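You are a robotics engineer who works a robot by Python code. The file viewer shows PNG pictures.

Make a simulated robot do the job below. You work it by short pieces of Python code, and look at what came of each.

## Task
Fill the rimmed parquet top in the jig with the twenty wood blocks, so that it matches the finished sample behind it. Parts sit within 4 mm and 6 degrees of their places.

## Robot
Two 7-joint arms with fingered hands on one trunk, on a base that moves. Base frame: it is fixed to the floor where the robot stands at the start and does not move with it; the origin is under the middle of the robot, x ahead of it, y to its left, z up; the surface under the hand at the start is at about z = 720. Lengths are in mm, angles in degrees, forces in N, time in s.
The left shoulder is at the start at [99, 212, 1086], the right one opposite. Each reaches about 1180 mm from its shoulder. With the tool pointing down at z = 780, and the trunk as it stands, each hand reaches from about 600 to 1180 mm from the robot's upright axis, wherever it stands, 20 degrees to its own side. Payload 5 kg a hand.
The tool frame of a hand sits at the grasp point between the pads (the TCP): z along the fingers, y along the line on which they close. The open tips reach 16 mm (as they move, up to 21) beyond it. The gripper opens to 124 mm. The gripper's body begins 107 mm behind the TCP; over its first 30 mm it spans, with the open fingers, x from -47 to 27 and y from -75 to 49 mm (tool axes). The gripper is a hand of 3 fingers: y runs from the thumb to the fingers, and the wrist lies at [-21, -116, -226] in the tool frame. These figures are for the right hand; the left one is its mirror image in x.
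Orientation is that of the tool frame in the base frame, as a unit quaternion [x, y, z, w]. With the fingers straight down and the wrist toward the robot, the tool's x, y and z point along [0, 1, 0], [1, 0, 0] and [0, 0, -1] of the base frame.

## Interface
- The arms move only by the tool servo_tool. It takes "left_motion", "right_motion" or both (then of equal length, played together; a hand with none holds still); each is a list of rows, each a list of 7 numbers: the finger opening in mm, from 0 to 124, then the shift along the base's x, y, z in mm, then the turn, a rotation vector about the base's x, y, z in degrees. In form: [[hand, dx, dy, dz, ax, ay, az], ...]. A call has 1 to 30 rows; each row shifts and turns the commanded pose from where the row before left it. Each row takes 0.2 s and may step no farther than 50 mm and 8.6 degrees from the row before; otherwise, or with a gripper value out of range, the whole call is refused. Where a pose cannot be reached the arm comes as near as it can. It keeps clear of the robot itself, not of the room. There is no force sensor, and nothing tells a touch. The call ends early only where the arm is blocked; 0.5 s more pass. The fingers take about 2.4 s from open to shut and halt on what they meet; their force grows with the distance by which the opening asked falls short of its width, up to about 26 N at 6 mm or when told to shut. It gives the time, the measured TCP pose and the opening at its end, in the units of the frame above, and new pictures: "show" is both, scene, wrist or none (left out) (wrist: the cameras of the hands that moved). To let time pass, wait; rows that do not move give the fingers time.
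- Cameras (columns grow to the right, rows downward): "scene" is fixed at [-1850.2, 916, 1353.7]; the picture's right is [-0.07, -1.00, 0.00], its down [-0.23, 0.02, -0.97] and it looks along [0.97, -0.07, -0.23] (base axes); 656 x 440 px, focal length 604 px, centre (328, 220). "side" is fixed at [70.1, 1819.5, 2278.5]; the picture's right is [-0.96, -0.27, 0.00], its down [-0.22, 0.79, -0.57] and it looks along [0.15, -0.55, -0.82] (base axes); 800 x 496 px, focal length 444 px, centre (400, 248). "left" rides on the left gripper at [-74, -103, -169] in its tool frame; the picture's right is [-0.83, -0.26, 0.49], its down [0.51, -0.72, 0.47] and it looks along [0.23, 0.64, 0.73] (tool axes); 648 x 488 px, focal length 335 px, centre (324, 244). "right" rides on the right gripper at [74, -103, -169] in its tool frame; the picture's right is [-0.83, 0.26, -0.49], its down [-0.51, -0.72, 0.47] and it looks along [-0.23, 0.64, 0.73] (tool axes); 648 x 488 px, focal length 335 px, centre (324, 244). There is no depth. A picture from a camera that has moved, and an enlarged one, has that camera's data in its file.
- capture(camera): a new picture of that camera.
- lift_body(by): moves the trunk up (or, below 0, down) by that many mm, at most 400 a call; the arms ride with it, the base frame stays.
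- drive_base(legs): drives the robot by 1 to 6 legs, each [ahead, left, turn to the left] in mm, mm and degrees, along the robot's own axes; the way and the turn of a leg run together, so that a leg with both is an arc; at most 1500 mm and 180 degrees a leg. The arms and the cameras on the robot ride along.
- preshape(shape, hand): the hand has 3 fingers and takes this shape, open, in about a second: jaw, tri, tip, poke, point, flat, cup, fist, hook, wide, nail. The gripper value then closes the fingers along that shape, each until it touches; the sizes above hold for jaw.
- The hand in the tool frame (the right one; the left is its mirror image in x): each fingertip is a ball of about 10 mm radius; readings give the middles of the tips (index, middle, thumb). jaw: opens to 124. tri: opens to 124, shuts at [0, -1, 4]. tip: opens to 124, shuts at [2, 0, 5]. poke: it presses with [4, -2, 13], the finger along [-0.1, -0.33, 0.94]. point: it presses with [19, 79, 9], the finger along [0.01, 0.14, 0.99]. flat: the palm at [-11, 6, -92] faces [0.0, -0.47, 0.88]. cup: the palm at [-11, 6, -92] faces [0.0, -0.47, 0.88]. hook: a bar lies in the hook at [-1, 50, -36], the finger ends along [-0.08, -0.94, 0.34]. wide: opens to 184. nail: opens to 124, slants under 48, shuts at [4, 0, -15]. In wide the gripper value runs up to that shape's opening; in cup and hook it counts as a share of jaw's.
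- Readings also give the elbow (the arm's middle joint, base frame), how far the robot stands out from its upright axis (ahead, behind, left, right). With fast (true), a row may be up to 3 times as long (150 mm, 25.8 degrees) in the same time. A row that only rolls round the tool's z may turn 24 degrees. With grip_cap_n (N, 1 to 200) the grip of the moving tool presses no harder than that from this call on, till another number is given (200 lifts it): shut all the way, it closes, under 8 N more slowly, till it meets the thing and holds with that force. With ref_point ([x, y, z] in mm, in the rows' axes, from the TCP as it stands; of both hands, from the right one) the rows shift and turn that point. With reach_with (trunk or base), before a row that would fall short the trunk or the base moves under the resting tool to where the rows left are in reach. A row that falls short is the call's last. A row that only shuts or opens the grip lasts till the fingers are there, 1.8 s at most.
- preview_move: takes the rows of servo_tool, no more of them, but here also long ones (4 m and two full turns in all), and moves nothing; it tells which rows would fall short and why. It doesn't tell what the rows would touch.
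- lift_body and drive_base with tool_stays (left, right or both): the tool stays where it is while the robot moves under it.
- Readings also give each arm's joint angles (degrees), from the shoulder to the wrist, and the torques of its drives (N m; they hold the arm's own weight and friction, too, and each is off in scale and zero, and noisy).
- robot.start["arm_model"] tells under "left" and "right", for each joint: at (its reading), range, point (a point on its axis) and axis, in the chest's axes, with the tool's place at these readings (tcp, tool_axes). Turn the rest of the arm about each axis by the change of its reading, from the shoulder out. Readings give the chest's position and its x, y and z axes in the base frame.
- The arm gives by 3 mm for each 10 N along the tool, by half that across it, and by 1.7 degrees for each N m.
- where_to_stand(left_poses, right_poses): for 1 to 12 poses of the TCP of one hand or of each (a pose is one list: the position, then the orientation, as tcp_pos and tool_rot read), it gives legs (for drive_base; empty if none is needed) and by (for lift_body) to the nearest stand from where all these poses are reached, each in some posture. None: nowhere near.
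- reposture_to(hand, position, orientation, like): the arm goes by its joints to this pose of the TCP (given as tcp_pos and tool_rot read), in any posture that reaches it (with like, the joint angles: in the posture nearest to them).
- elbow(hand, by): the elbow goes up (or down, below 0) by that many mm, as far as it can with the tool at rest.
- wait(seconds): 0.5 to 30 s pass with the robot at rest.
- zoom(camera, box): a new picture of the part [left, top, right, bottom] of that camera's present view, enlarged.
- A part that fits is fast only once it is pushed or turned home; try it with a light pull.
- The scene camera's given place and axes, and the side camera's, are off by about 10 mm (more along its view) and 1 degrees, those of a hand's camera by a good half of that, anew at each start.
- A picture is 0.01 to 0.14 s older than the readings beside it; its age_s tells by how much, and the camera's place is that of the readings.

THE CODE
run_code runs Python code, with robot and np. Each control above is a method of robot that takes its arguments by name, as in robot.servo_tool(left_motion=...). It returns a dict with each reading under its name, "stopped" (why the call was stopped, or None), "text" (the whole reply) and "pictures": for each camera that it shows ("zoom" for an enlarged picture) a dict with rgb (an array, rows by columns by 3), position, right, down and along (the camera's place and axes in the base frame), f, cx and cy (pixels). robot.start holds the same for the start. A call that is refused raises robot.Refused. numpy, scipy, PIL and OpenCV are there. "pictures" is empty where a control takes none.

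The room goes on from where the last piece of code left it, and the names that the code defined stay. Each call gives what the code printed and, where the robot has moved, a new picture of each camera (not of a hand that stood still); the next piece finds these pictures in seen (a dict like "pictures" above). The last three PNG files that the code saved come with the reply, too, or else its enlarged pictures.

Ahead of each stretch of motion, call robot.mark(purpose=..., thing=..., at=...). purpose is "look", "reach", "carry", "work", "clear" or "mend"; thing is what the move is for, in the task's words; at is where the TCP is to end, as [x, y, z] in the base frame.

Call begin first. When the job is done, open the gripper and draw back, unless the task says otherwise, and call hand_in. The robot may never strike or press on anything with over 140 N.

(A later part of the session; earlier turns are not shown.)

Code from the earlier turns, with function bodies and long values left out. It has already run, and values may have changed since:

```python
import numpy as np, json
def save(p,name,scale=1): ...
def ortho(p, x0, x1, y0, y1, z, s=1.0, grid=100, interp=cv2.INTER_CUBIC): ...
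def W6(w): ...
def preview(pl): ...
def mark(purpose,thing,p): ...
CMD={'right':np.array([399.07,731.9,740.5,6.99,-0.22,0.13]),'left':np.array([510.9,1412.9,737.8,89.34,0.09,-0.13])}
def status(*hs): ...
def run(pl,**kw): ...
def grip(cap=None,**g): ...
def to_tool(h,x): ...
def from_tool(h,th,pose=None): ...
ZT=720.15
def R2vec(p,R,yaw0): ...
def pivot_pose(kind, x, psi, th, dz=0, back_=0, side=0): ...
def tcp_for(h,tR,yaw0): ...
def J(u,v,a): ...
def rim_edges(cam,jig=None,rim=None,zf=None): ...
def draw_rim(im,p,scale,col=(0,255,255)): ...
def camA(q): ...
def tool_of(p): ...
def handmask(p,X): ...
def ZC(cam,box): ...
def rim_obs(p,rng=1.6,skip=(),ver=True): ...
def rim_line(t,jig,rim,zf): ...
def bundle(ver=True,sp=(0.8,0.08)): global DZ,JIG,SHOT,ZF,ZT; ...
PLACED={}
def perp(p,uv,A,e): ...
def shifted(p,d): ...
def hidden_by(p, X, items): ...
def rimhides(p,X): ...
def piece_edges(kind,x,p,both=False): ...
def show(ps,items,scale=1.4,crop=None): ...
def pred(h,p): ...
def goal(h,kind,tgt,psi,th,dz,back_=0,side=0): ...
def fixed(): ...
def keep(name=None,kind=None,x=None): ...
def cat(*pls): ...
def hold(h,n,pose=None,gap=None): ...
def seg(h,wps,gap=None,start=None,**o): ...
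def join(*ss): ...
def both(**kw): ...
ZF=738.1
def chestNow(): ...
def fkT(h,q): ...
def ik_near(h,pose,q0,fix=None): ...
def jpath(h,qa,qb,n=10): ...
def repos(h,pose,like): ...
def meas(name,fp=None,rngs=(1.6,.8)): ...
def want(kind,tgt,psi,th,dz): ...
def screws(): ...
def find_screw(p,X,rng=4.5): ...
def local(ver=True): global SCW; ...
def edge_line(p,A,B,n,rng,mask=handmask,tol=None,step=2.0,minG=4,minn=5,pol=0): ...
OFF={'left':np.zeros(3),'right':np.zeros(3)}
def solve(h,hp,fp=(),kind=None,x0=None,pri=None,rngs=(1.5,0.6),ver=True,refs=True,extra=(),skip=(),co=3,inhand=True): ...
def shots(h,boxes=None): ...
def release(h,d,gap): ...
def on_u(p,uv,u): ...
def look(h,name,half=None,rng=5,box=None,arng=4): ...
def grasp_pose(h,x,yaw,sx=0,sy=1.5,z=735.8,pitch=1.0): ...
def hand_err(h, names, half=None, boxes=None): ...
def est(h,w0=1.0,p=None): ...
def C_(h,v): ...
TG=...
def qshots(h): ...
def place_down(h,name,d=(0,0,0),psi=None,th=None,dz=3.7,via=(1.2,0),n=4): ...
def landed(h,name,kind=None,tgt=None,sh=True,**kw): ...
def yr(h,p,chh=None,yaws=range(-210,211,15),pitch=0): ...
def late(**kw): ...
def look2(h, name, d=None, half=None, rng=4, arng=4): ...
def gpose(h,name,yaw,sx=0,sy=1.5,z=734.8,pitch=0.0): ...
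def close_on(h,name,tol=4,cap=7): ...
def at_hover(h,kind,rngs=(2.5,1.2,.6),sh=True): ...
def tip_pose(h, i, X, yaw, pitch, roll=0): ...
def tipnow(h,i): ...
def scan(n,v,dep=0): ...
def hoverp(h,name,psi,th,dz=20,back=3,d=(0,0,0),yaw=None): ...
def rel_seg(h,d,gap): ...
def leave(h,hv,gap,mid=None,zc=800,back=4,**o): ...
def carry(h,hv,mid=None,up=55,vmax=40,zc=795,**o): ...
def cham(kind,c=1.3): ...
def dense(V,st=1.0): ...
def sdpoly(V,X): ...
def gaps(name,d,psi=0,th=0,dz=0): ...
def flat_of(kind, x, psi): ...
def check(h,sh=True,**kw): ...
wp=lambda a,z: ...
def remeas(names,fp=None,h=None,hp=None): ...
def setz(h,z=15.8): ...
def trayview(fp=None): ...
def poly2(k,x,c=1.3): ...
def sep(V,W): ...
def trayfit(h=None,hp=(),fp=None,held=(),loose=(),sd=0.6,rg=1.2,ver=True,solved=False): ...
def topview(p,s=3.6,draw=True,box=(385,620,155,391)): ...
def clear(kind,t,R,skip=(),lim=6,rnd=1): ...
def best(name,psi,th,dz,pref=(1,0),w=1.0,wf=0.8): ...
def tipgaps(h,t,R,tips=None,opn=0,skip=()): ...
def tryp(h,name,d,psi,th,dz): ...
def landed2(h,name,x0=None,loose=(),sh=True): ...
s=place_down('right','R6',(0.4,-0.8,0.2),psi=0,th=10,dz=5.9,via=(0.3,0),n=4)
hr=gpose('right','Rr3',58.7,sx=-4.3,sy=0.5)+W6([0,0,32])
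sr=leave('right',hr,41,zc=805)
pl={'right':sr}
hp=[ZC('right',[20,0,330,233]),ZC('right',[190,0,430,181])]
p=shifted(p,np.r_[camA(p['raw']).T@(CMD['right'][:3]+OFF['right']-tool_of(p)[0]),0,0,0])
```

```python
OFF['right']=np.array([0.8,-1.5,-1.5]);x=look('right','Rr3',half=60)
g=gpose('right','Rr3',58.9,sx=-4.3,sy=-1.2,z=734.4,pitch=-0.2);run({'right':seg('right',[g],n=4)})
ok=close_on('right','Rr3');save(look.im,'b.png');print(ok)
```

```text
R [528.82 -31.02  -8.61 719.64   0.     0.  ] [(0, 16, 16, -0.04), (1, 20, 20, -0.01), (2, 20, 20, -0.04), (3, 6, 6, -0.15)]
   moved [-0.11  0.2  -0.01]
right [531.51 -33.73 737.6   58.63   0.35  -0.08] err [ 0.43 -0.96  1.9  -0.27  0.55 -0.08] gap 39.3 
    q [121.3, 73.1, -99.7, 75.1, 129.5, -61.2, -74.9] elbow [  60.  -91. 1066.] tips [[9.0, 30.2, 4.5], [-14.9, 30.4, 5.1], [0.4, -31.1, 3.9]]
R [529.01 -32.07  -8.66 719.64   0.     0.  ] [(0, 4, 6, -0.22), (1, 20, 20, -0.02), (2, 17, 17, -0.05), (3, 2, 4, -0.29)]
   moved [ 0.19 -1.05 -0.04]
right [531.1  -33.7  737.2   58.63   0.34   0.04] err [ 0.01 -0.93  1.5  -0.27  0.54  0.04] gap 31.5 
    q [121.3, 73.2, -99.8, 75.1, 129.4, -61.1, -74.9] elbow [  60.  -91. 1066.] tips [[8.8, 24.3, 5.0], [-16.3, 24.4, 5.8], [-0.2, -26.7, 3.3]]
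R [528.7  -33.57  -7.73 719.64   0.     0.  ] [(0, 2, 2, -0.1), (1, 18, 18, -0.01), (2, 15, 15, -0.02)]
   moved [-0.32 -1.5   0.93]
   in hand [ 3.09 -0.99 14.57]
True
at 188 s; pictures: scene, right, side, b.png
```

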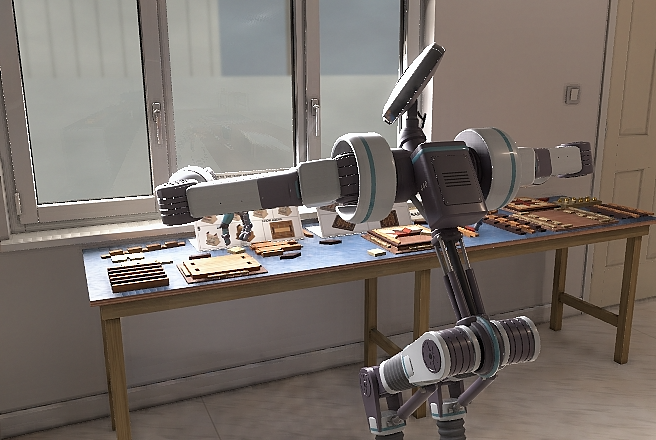

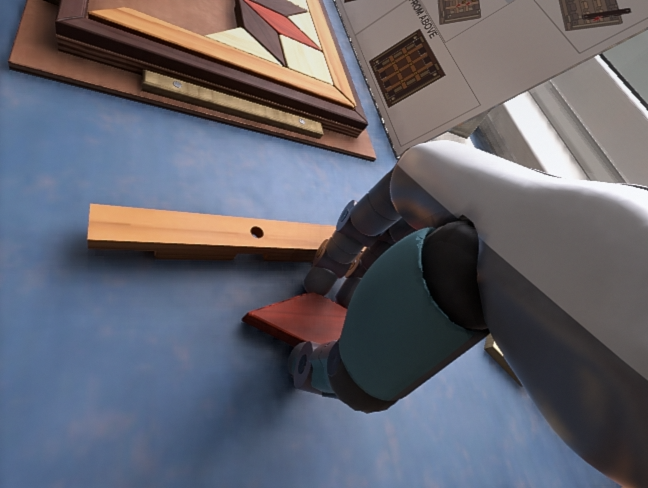

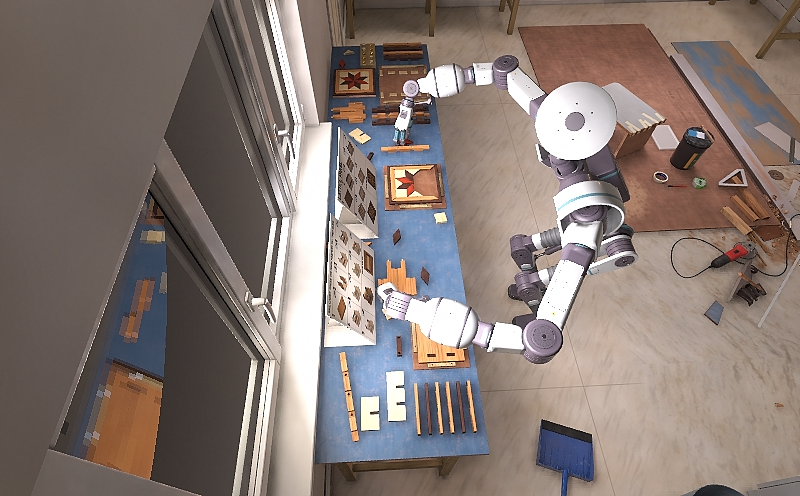

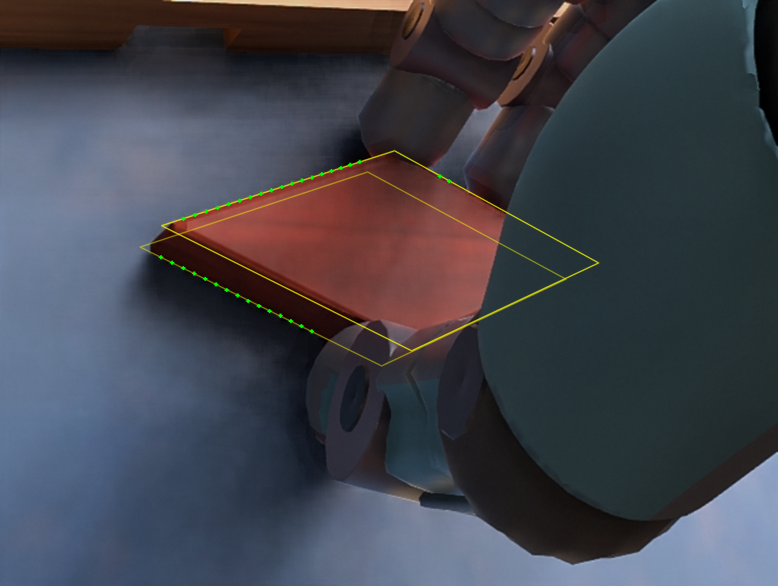

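```python
setz('right',15.9);OFF['right']=np.array([0.5,-1.0,-1.5])
hr=hoverp('right','R5',-45,11,dz=19,back=2.5,d=(-0.5,0,0))
pl={'right':carry('right',hr)}
r=robot.preview_move(right_motion=pl['right'][1]);print(r['text'][:200])
if 'every row is in reach' in r['text']:
    mark('carry','red rhombus block',hr);run(pl)
    x=at_hover('right','R')
    trayfit('right',[o for o in qshots('right')],held=[('R',x)],loose=['T270','R6'],solved=True)
    dR5=best('R5',-45,11,5,pref=(0.8,-0.3));tryp('right','R5',dR5,-45,11,5)
```

```text
every row is in reach
right fingertips at the last pose, as now bent (base frame): [[405.0, 370.0, 776.0], [394.0, 348.0, 777.0], [356.0, 385.0, 769.0]]
right [479.01 231.87 776.3  -45.66  11.     0.37] err [ 0.43 -0.68 -0.74  0.15  0.2   0.22] gap 29.2 
    q [124.7, 61.4, -104.9, 130.9, 34.6, -98.1, 114.2] elbow [ 152.  -56. 1073.] tips [[8.8, 24.3, 5.0], [-16.3, 24.4, 5.8], [1.0, -26.1, 4.1]]
piece [ 481.96  234.74 -113.    759.54   13.52   -4.01] sd [0.11 0.19 0.21 0.12 0.74 0.25]
   0.ot2:0.1/0.2 R0.2:0.4/0.3 R0.3:-1.0/-0.8 Q315.3:-0.3/-0.2 T90.1:0.3/0.5 T90.2 back strip.0 back strip.3:0.8/0.6 R7.3:-0.2/-0.3 R6.0:-0.2/-0.3 2.ib 2.ot 3.ot2 right strip.3 R6.0:-0.3/-0.2 R6.2:0.3/0.2 R6.3:-0.9/-0.7 T90.1:-0.0/0.4 T90.2 right.1 right.2 right.1:0.2/-0.0 right.2 side.0:0.2/0.2 side.1:-0.1/-0.4 side.2 side.3:1.0/0.2 scene.0 scene.1:-0.3/-0.1 scene.2 scene.3:0.4/-0.1
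   tcp-cmd [ 0.51 -0.16 -1.61  0.21  0.12  0.21]
   in hand [ 3.9   0.24 15.88]
Q45          off [1.8 1.4 0. ] moved [-0. -0. -0.] 
T0           off [ 1.8  1.9 -0. ] moved [-0. -0.  0.] 
R0           off [0.6 1.5 0.9] moved [0. 0. 0.] 
Q315         off [1.8 0.1 0. ] moved [-0. -0. -0.] 
T90          off [-1.4  0.8  1.2] moved [ 0.7 -0.2  0.6] ri1 ri1 si1 sc1
left strip   off [1.  0.6 0.1] moved [0.1 0.  0.1] ri2 si1 si2 sc2
back strip   off [ 0.9 -0.1 -0. ] moved [-0.  0. -0.] 
right strip  off [-0.6 -0.9 -0. ] moved [-0.1  0.1 -0. ] ri3
R1           off [1.6 2.5 1.4] moved [-0.9 -0.   1.4] ri1 ri1 si1 sc1
R7           off [1.5 0.7 2.3] moved [0. 0. 0.] 
T270         off [-0.3 -0.9 -0.6] moved [-0.7  0.7 -0.2] sc2
R6           off [0.5 0.8 0.4] moved [0.4 0.  0.2] ri2 ri2 ri2 si2 sc2
R5 d [-0.1 -0.1 -0. ] tilted {'R0': 4.7, 'right strip': 4.1, 'R7': 3.0, 'T270': 2.0, 'R6': 1.0} flat {'R0': 4.7, 'right strip': 3.0, 'R7': 2.9, 'T270': 0.8, 'R6': 1.0}
[-0.06 -0.11 -0.02] 11 5 tilt {'R0': 4.7, 'right strip': 4.1, 'R7': 3.0, 'T270': 2.0, 'R6': 1.0} flat {'R0': 4.7, 'right strip': 3.0, 'R7': 2.9, 'T270': 0.8, 'R6': 1.0} 
      tips {'index': (-0.3, 'T270'), 'middle': (0.2, 'T270'), 'thumb': (3.5, 'floor')} 
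      open {'index': (0.4, 'T270'), 'middle': (0.8, 'T270'), 'thumb': (2.8, 'floor')}
at 192 s; pictures: scene, right, side, a.png
```

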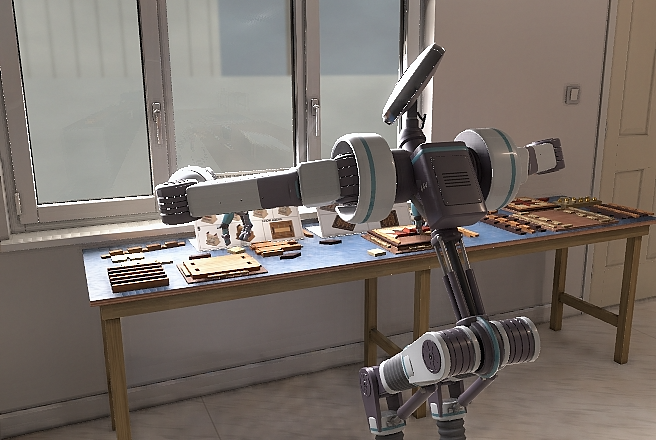

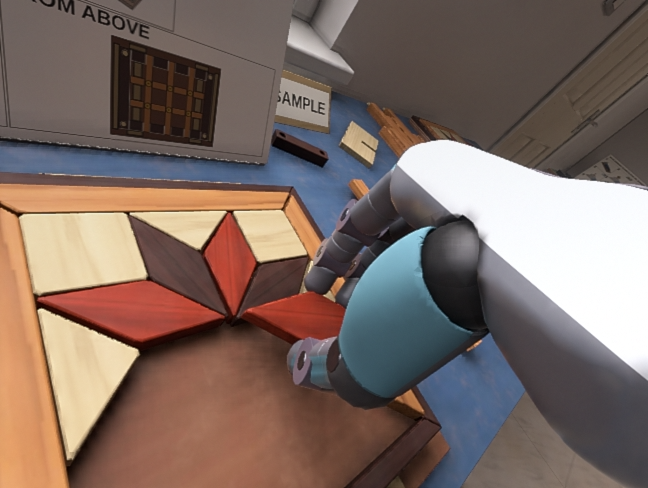

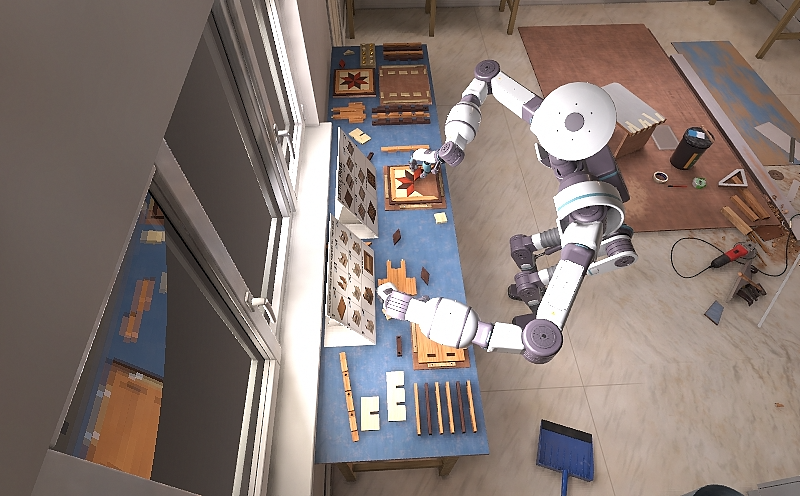

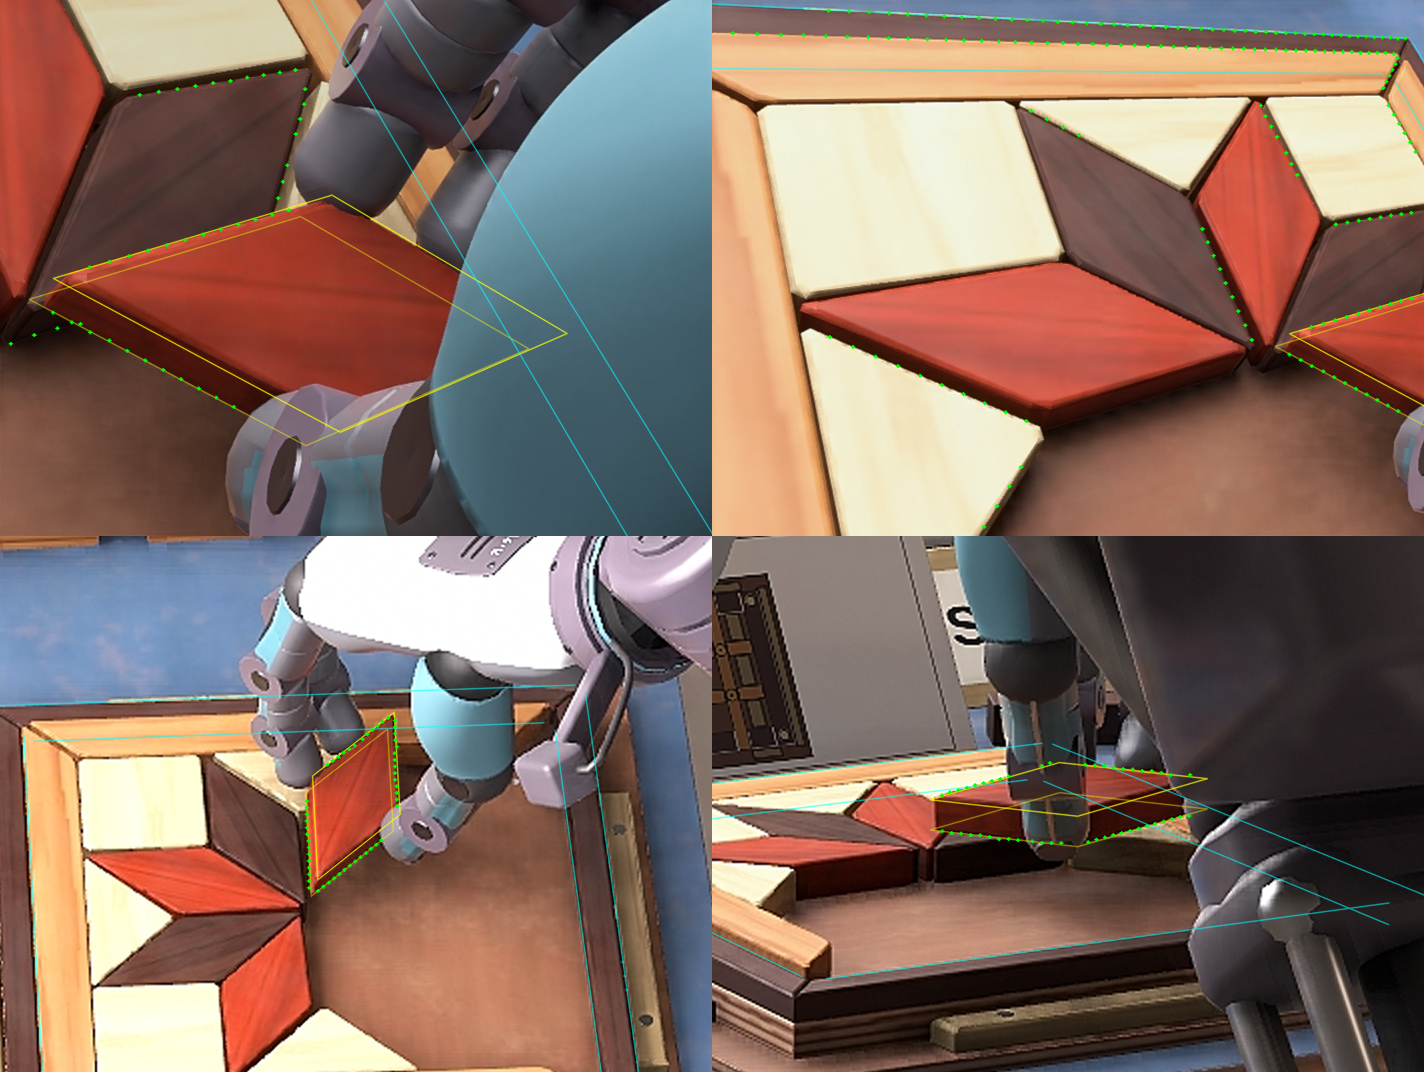

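```python
s=place_down('right','R5',(0.0,0.0,0),psi=-45,th=13.5,dz=4.3,via=(1.0,-0.5),n=4)
gl=gpose('left','Q1',-65.4,sx=0,sy=0.3);print(OFF['left'],gl.round(1))
mark('carry','red rhombus block',s[0][-1]);run({'right':s,'left':seg('left',[gl],n=4)})
x,e=check('right');print(tipgaps('right',*solve.tool))
x=look('left','Q1');save(look.im,'b.png')
```

```text
[-0.36  0.79  0.57] [641.1 926.8 734.2 -65.4   0.    0. ]
right [480.72 228.86 763.9  -45.43  10.57  -1.01] err [ 1.09 -1.62  0.86 -0.3   0.3   0.34] gap 30.1 
    q [123.6, 60.9, -105.1, 129.6, 34.5, -97.7, 113.4] elbow [ 156.  -53. 1065.] tips [[8.8, 24.3, 5.0], [-16.3, 24.4, 5.8], [-0.6, -27.1, 4.4]]
left [641.88 927.77 734.9  -65.31   0.02   0.36] err [0.79 0.94 0.67 0.09 0.02 0.36] gap 55.2 
    q [103.0, 64.8, -73.3, 86.3, 108.1, -58.4, -50.1] elbow [ 193. 1193. 1004.] tips [[-9.4, 38.3, 4.2], [15.5, 37.3, 4.8], [-0.3, -39.1, 3.6]]
piece [ 483.    231.31 -112.32  746.25   11.69   -4.69] sd [0.11 0.19 0.22 0.14 0.62 0.35]
   R0.2:0.4/0.3 R0.3:-0.9/-0.8 Q315.3 T90.1 back strip.0 back strip.3:0.8/0.6 R7.3:-0.2/-0.2 R6.0 2.ib 2.ot 3.ot2 right strip.0 right strip.3 R6.0 T90.1 R1.1 right.1 right.2:0.2/0.2 right.1 right.2 side.0:0.1/0.8 side.1 side.2 side.3:0.8/0.2 scene.0:-0.4/-0.0 scene.1:0.0/-0.3 scene.2:-0.4/0.2 scene.3:0.4/-0.3
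   tcp-cmd [ 0.87 -1.35 -0.83 -0.26  0.04  0.24]
   off [ 0.11 -1.32  0.1   0.8 ]
   gaps now {'R0': 5.1, 'R7': 2.9, 'T270': 5.6, 'R6': 1.1}  flat [ 485.2  229.2 -112.3] {'R0': 5.1, 'right strip': 2.0, 'R7': 2.9, 'T270': 0.0, 'R6': 1.1}
{'index': (1.7, 'T270'), 'middle': (2.2, 'T270'), 'thumb': (2.9, 'floor')}
Q [639.58 927.92  24.63 719.64   0.     0.  ] [(1, 8, 8, -0.11), (2, 20, 20, -0.0), (3, 11, 11, -0.07)]
   moved [-1.03  0.02  0.08]
at 193 s; pictures: scene, right, left, side, a.png, b.png
```

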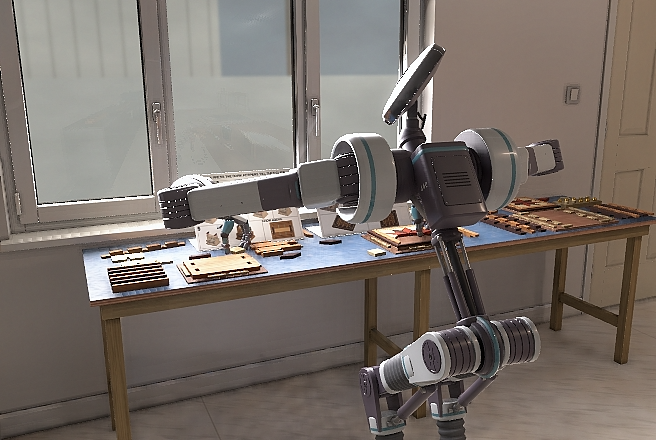

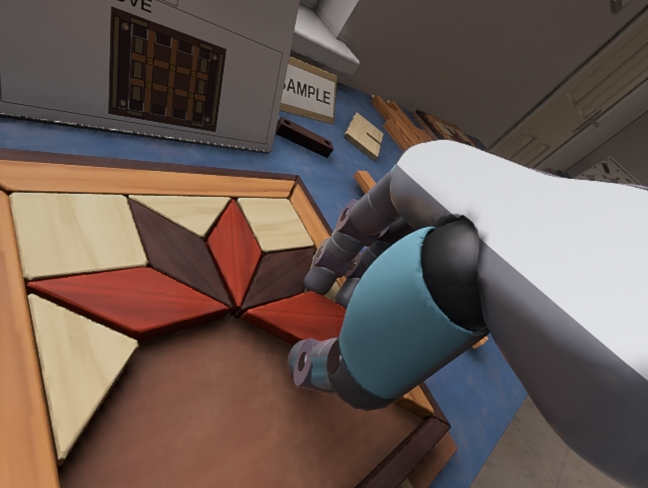

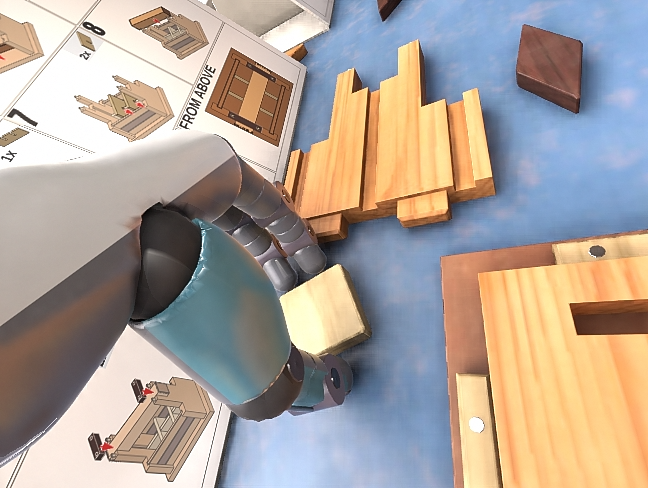

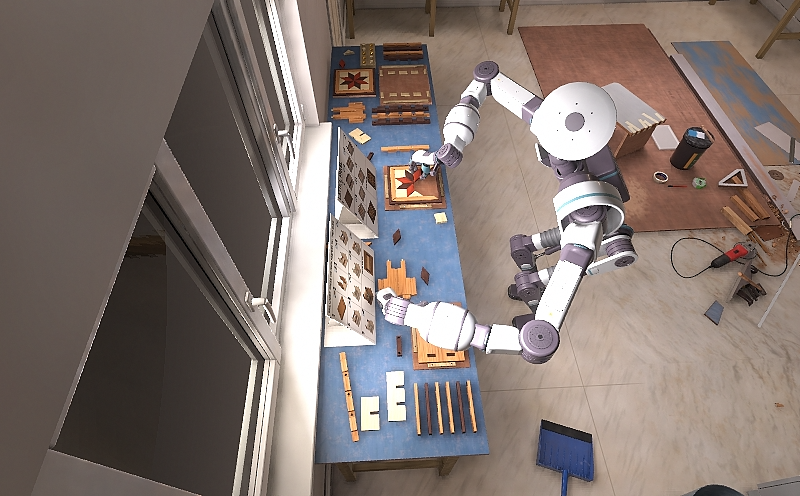

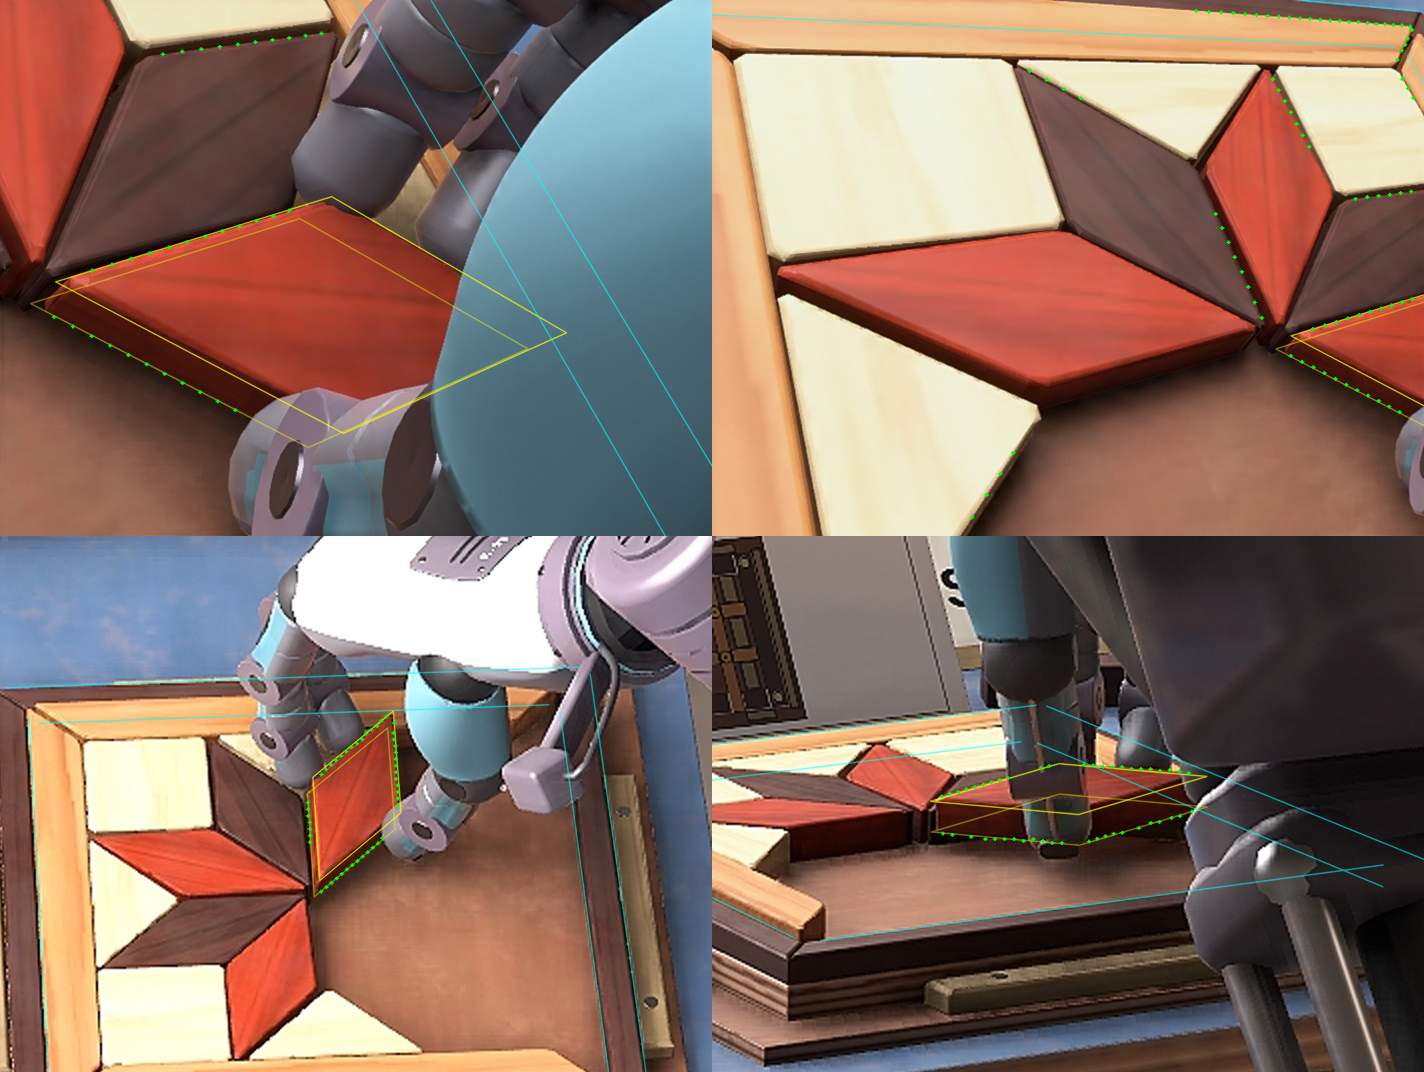

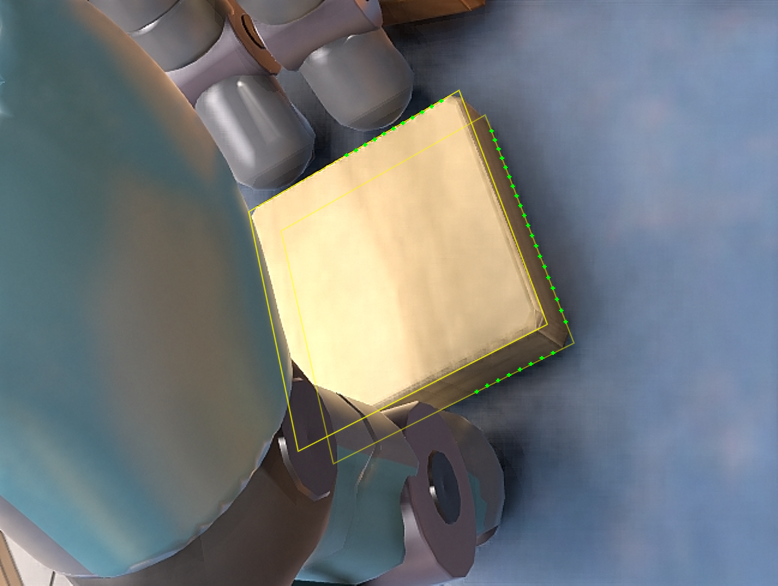

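```python
release('right',[0,1.3,-1.2],40)
y=landed2('right','R5',x0=np.array([485.2,230,247.6]))
save(np.hstack([topview(trayfit.ps[0]),topview(trayfit.ps[-2])]),'b.png')
```

```text
right [480.88 229.01 762.3  -45.43  10.57  -1.01] err [ 1.25 -2.76  0.46 -0.3   0.3   0.34] gap 38.5 
    q [123.5, 60.8, -105.1, 129.7, 34.5, -97.8, 113.6] elbow [ 155.  -52. 1066.] tips [[8.8, 30.2, 5.3], [-16.3, 28.5, 5.3], [0.3, -31.3, 3.6]]
piece [484.22 229.95 248.3  737.77   0.39   0.28] sd [0.15 0.19 0.28 0.17 0.52 0.33]
   R0.2:0.3/0.2 R0.3:-0.2/-0.2 Q315.3:-0.3/-0.3 T90.1 back strip.0 back strip.3:0.7/0.4 R7.3:-0.3/-0.4 R6.0 2.ib 2.ot 3.ot2 right strip.0 right strip.3 R6.0 T90.1 R1.1 right.1 right.2 right.0 right.0 right.1 right.2 side.0:-0.7/-1.0 side.2 side.3:0.7/0.6 scene.0:-0.4/-0.6 scene.1:-0.3/-0.4 scene.2:-0.3/-0.4 scene.3
   tcp-cmd [ 0.19 -1.49 -0.53 -0.28  0.04  0.32]
Q45          off [1.8 1.4 0. ] moved [-0. -0. -0.] 
T0           off [ 1.8  1.9 -0. ] moved [-0. -0.  0.] 
R0           off [0.6 1.5 0.9] moved [0. 0. 0.] 
Q315         off [1.8 0.1 0. ] moved [-0. -0. -0.] 
T90          off [-1.3  0.7  1.3] moved [ 0.1 -0.1  0.1] ri1 ri1 si1
left strip   off [1.1 0.5 0.1] moved [ 0. -0.  0.] ri2 si1 si2 sc2
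back strip   off [ 0.9 -0.1  0. ] moved [-0. -0.  0.] 
right strip  off [-0.6 -0.9  0. ] moved [ 0. -0.  0.] ri3
R1           off [1.7 2.5 1.5] moved [ 0.1 -0.   0.1] ri1 ri1 si1 sc1
R7           off [1.5 0.7 2.3] moved [0. 0. 0.] 
T270         off [-0.3 -0.9 -0.6] moved [0. 0. 0.] 
R6           off [0.5 0.8 0.4] moved [0. 0. 0.] 
R5           off [-0.3  0.   0.5] moved [ 0.7  0.4 -0.3] ri2 ri2 si2 si3 sc2 sc3
at 195 s; pictures: scene, right, side, a.png, b.png
```

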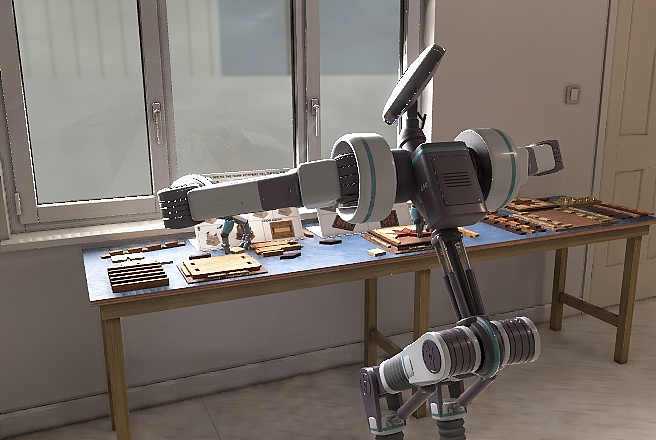

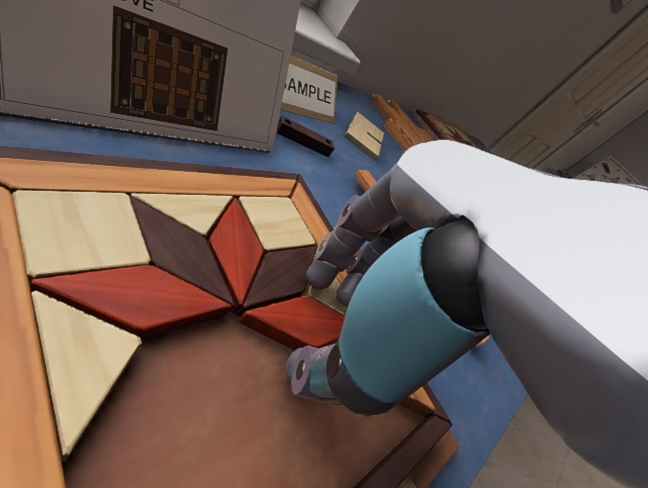

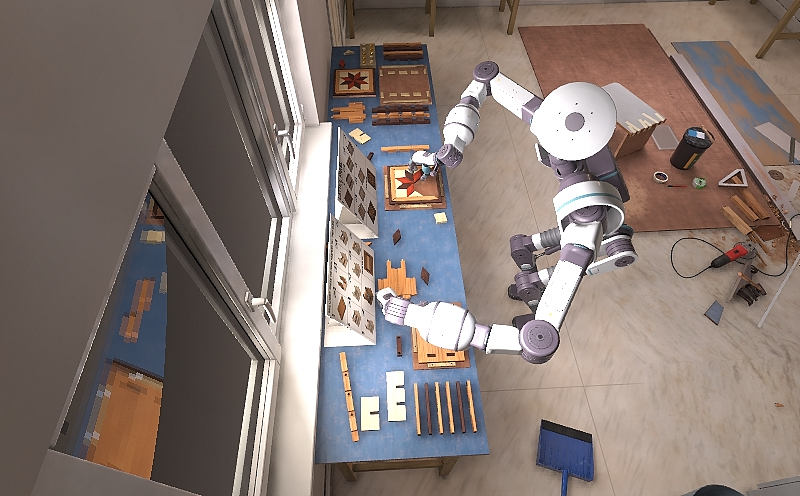

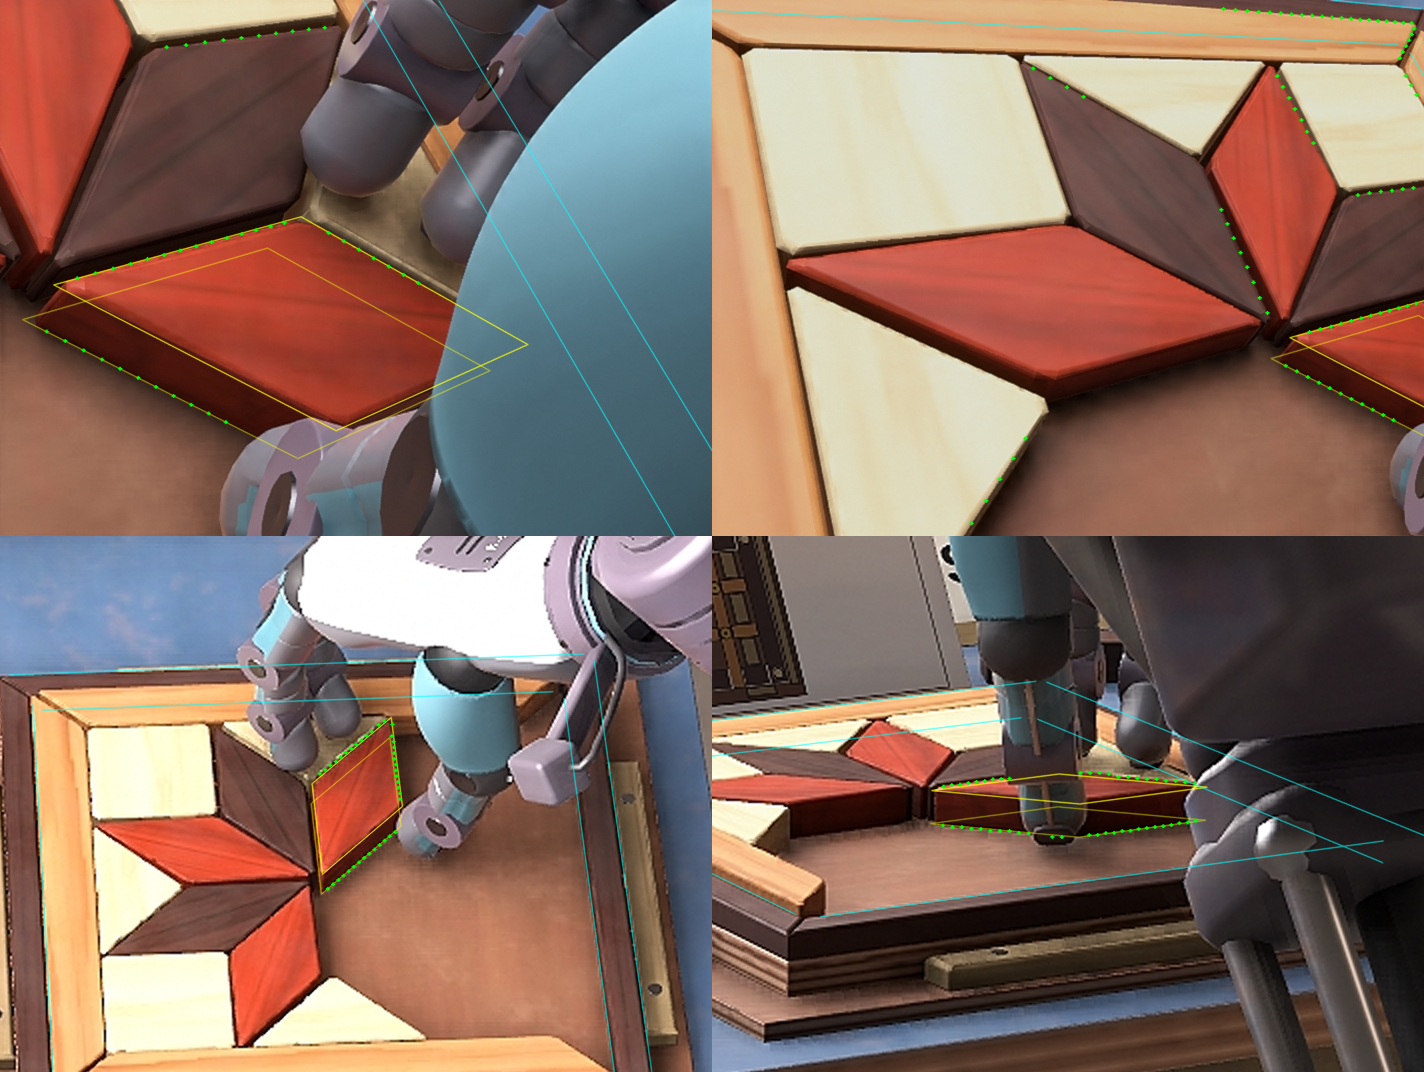

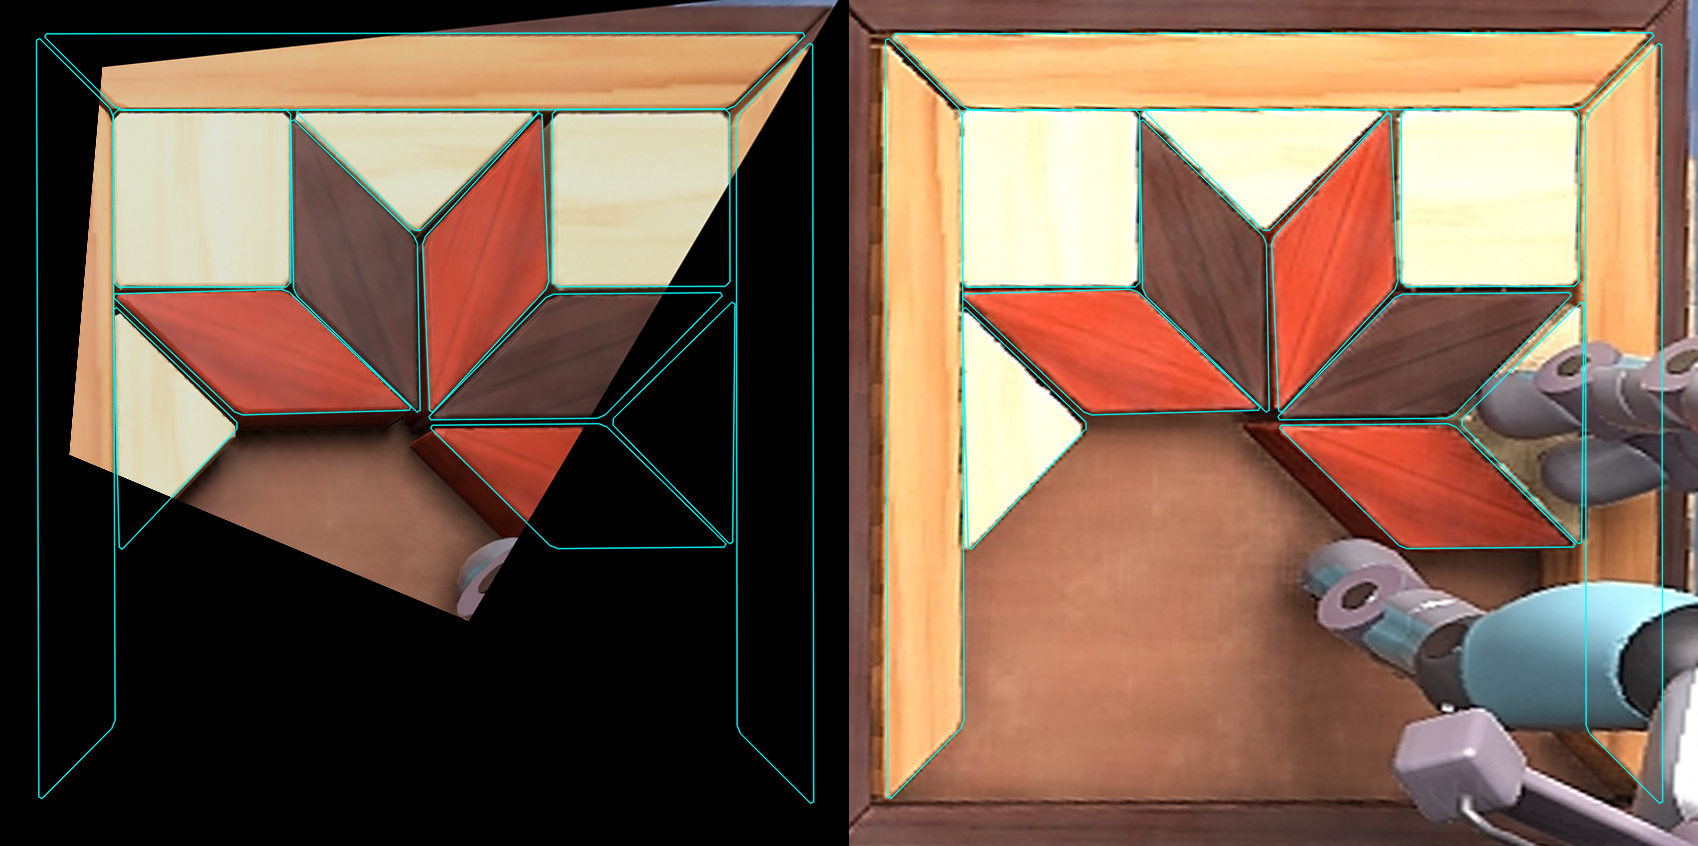

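```python
def push(h,name,ang,want_,half,lat=None,z=14.6,pitch=None,r=9.2,i=2,n=3):
    # ball i presses on the side whose outward normal has direction ang, till the piece is at target+want_
    nn=np.array([np.cos(np.radians(ang)),np.sin(np.radians(ang))]);tt=np.array([-nn[1],nn[0]]);t0=tipnow(h,i);c0=PLACED[name][1][:2];c1=TG[name][1][:2]+want_
    l=(t0[:2]-c0)@tt if lat is None else lat;pit=CMD[h][4] if pitch is None else pitch
    print('ball now',t0.round(1),'from side',round((t0[:2]-c0)@nn-half,1),'along',round((t0[:2]-c0)@tt,1))
    a=tip_pose(h,i,[*(c0+nn*(half+r+1.5)+tt*l),ZF+z],CMD[h][3],pit);b=tip_pose(h,i,[*(c1+nn*(half+r)+tt*l),ZF+z],CMD[h][3],pit)
    return seg(h,[a,b],n=n)
s=push('right','R5',135,np.array([1.6,-1.3]),17.3,lat=2.5)
mark('work','red rhombus block',s[0][-1]);run({'right':s})
y=landed2('right','R5',x0=TG['R5'][1][:3]+[1.3,-1,0],loose=['T270','R6'])
save(np.hstack([topview(trayfit.ps[0]),topview(trayfit.ps[-2])]),'a.png')
mark('reach','square block',CMD['left']);ok=close_on('left','Q1');save(look.im,'b.png')
```

```text
ball now [458.7 251.8 752.2] from side 16.4 along 3.4
right [487.51 222.74 762.1  -45.36  10.6   -0.09] err [ 0.32 -3.16  0.42 -0.23  0.34 -0.09] gap 39.2 
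    q [123.2, 61.6, -104.9, 129.0, 33.6, -95.9, 112.9] elbow [ 148.  -55. 1066.] tips [[7.7, 28.4, 4.6], [-16.3, 28.5, 5.3], [-0.2, -31.9, 3.9]]
piece [487.33 228.67 248.18 737.78   2.12   0.01] sd [0.19 0.26 0.27 0.12 0.67 0.27]
   0.ot2 R0.2:0.3/0.2 R0.3:-1.0/-0.9 Q315.3:-0.3/-0.3 back strip.0 back strip.3:0.7/0.5 R7.3:-0.4/-0.4 R6.0 2.ib 2.ot 3.ot2 right strip.0 right strip.3 R6.0 T90.1 R1.1:-0.2/-0.4 right.2 right.2 right.2 side.0:-0.0/-0.2 side.2 side.3 scene.0 scene.1:0.1/-0.2 scene.2 scene.3:0.2/-0.3
   tcp-cmd [-0.45 -1.8  -1.03 -0.01  0.2  -0.05]
Q45          off [1.8 1.4 0. ] moved [-0. -0. -0.] 
T0           off [ 1.8  1.9 -0. ] moved [-0. -0.  0.] 
R0           off [0.6 1.5 0.9] moved [0. 0. 0.] 
Q315         off [1.8 0.1 0. ] moved [-0. -0. -0.] 
T90          off [-1.2  0.7  1.5] moved [0.1 0.  0.1] ri1 ri1 si1
left strip   off [1.  0.6 0.1] moved [-0.   0.1  0. ] si1 si2 sc2
back strip   off [ 0.9 -0.1 -0. ] moved [-0. -0. -0.] 
right strip  off [-0.7 -0.9  0. ] moved [-0.1  0.   0. ] ri3
R1           off [1.6 2.5 1.4] moved [-0.2 -0.  -0.1] ri1 ri1 si1 sc1
R7           off [1.5 0.7 2.2] moved [ 0.   0.  -0.1] 
T270         off [ 1.2 -1.7  0.1] moved [ 1.5 -0.8  0.7] 
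R6           off [ 1.4 -0.   0.1] moved [ 0.9 -0.8 -0.3] 
R5           off [ 2.3 -1.9  0.1] moved [ 0.1 -0.2 -0.5] ri2 ri2 si2 si3 sc2 sc3
Q [639.49 928.23  24.49 719.64   0.     0.  ] [(1, 5, 8, -0.27), (2, 20, 20, -0.0), (3, 10, 10, -0.04)]
   moved [-0.09  0.31 -0.13]
left [641.38 927.84 734.9  -65.31   0.08   0.21] err [0.28 1.   0.67 0.09 0.08 0.21] gap 46.7 
    q [103.0, 64.8, -73.3, 86.3, 108.2, -58.4, -50.1] elbow [ 193. 1193. 1004.] tips [[-8.3, 30.8, 5.4], [15.2, 31.7, 4.1], [-0.7, -33.4, 2.8]]
Q [639.08 930.27  24.14 719.64   0.     0.  ] [(1, 3, 5, 0.01), (2, 20, 20, 0.0), (3, 1, 2, 0.22)]
   moved [-0.41  2.03 -0.36]
   in hand [-0.4  -3.09 15.16]
at 197 s; pictures: scene, right, left, side, a.png, b.png
```

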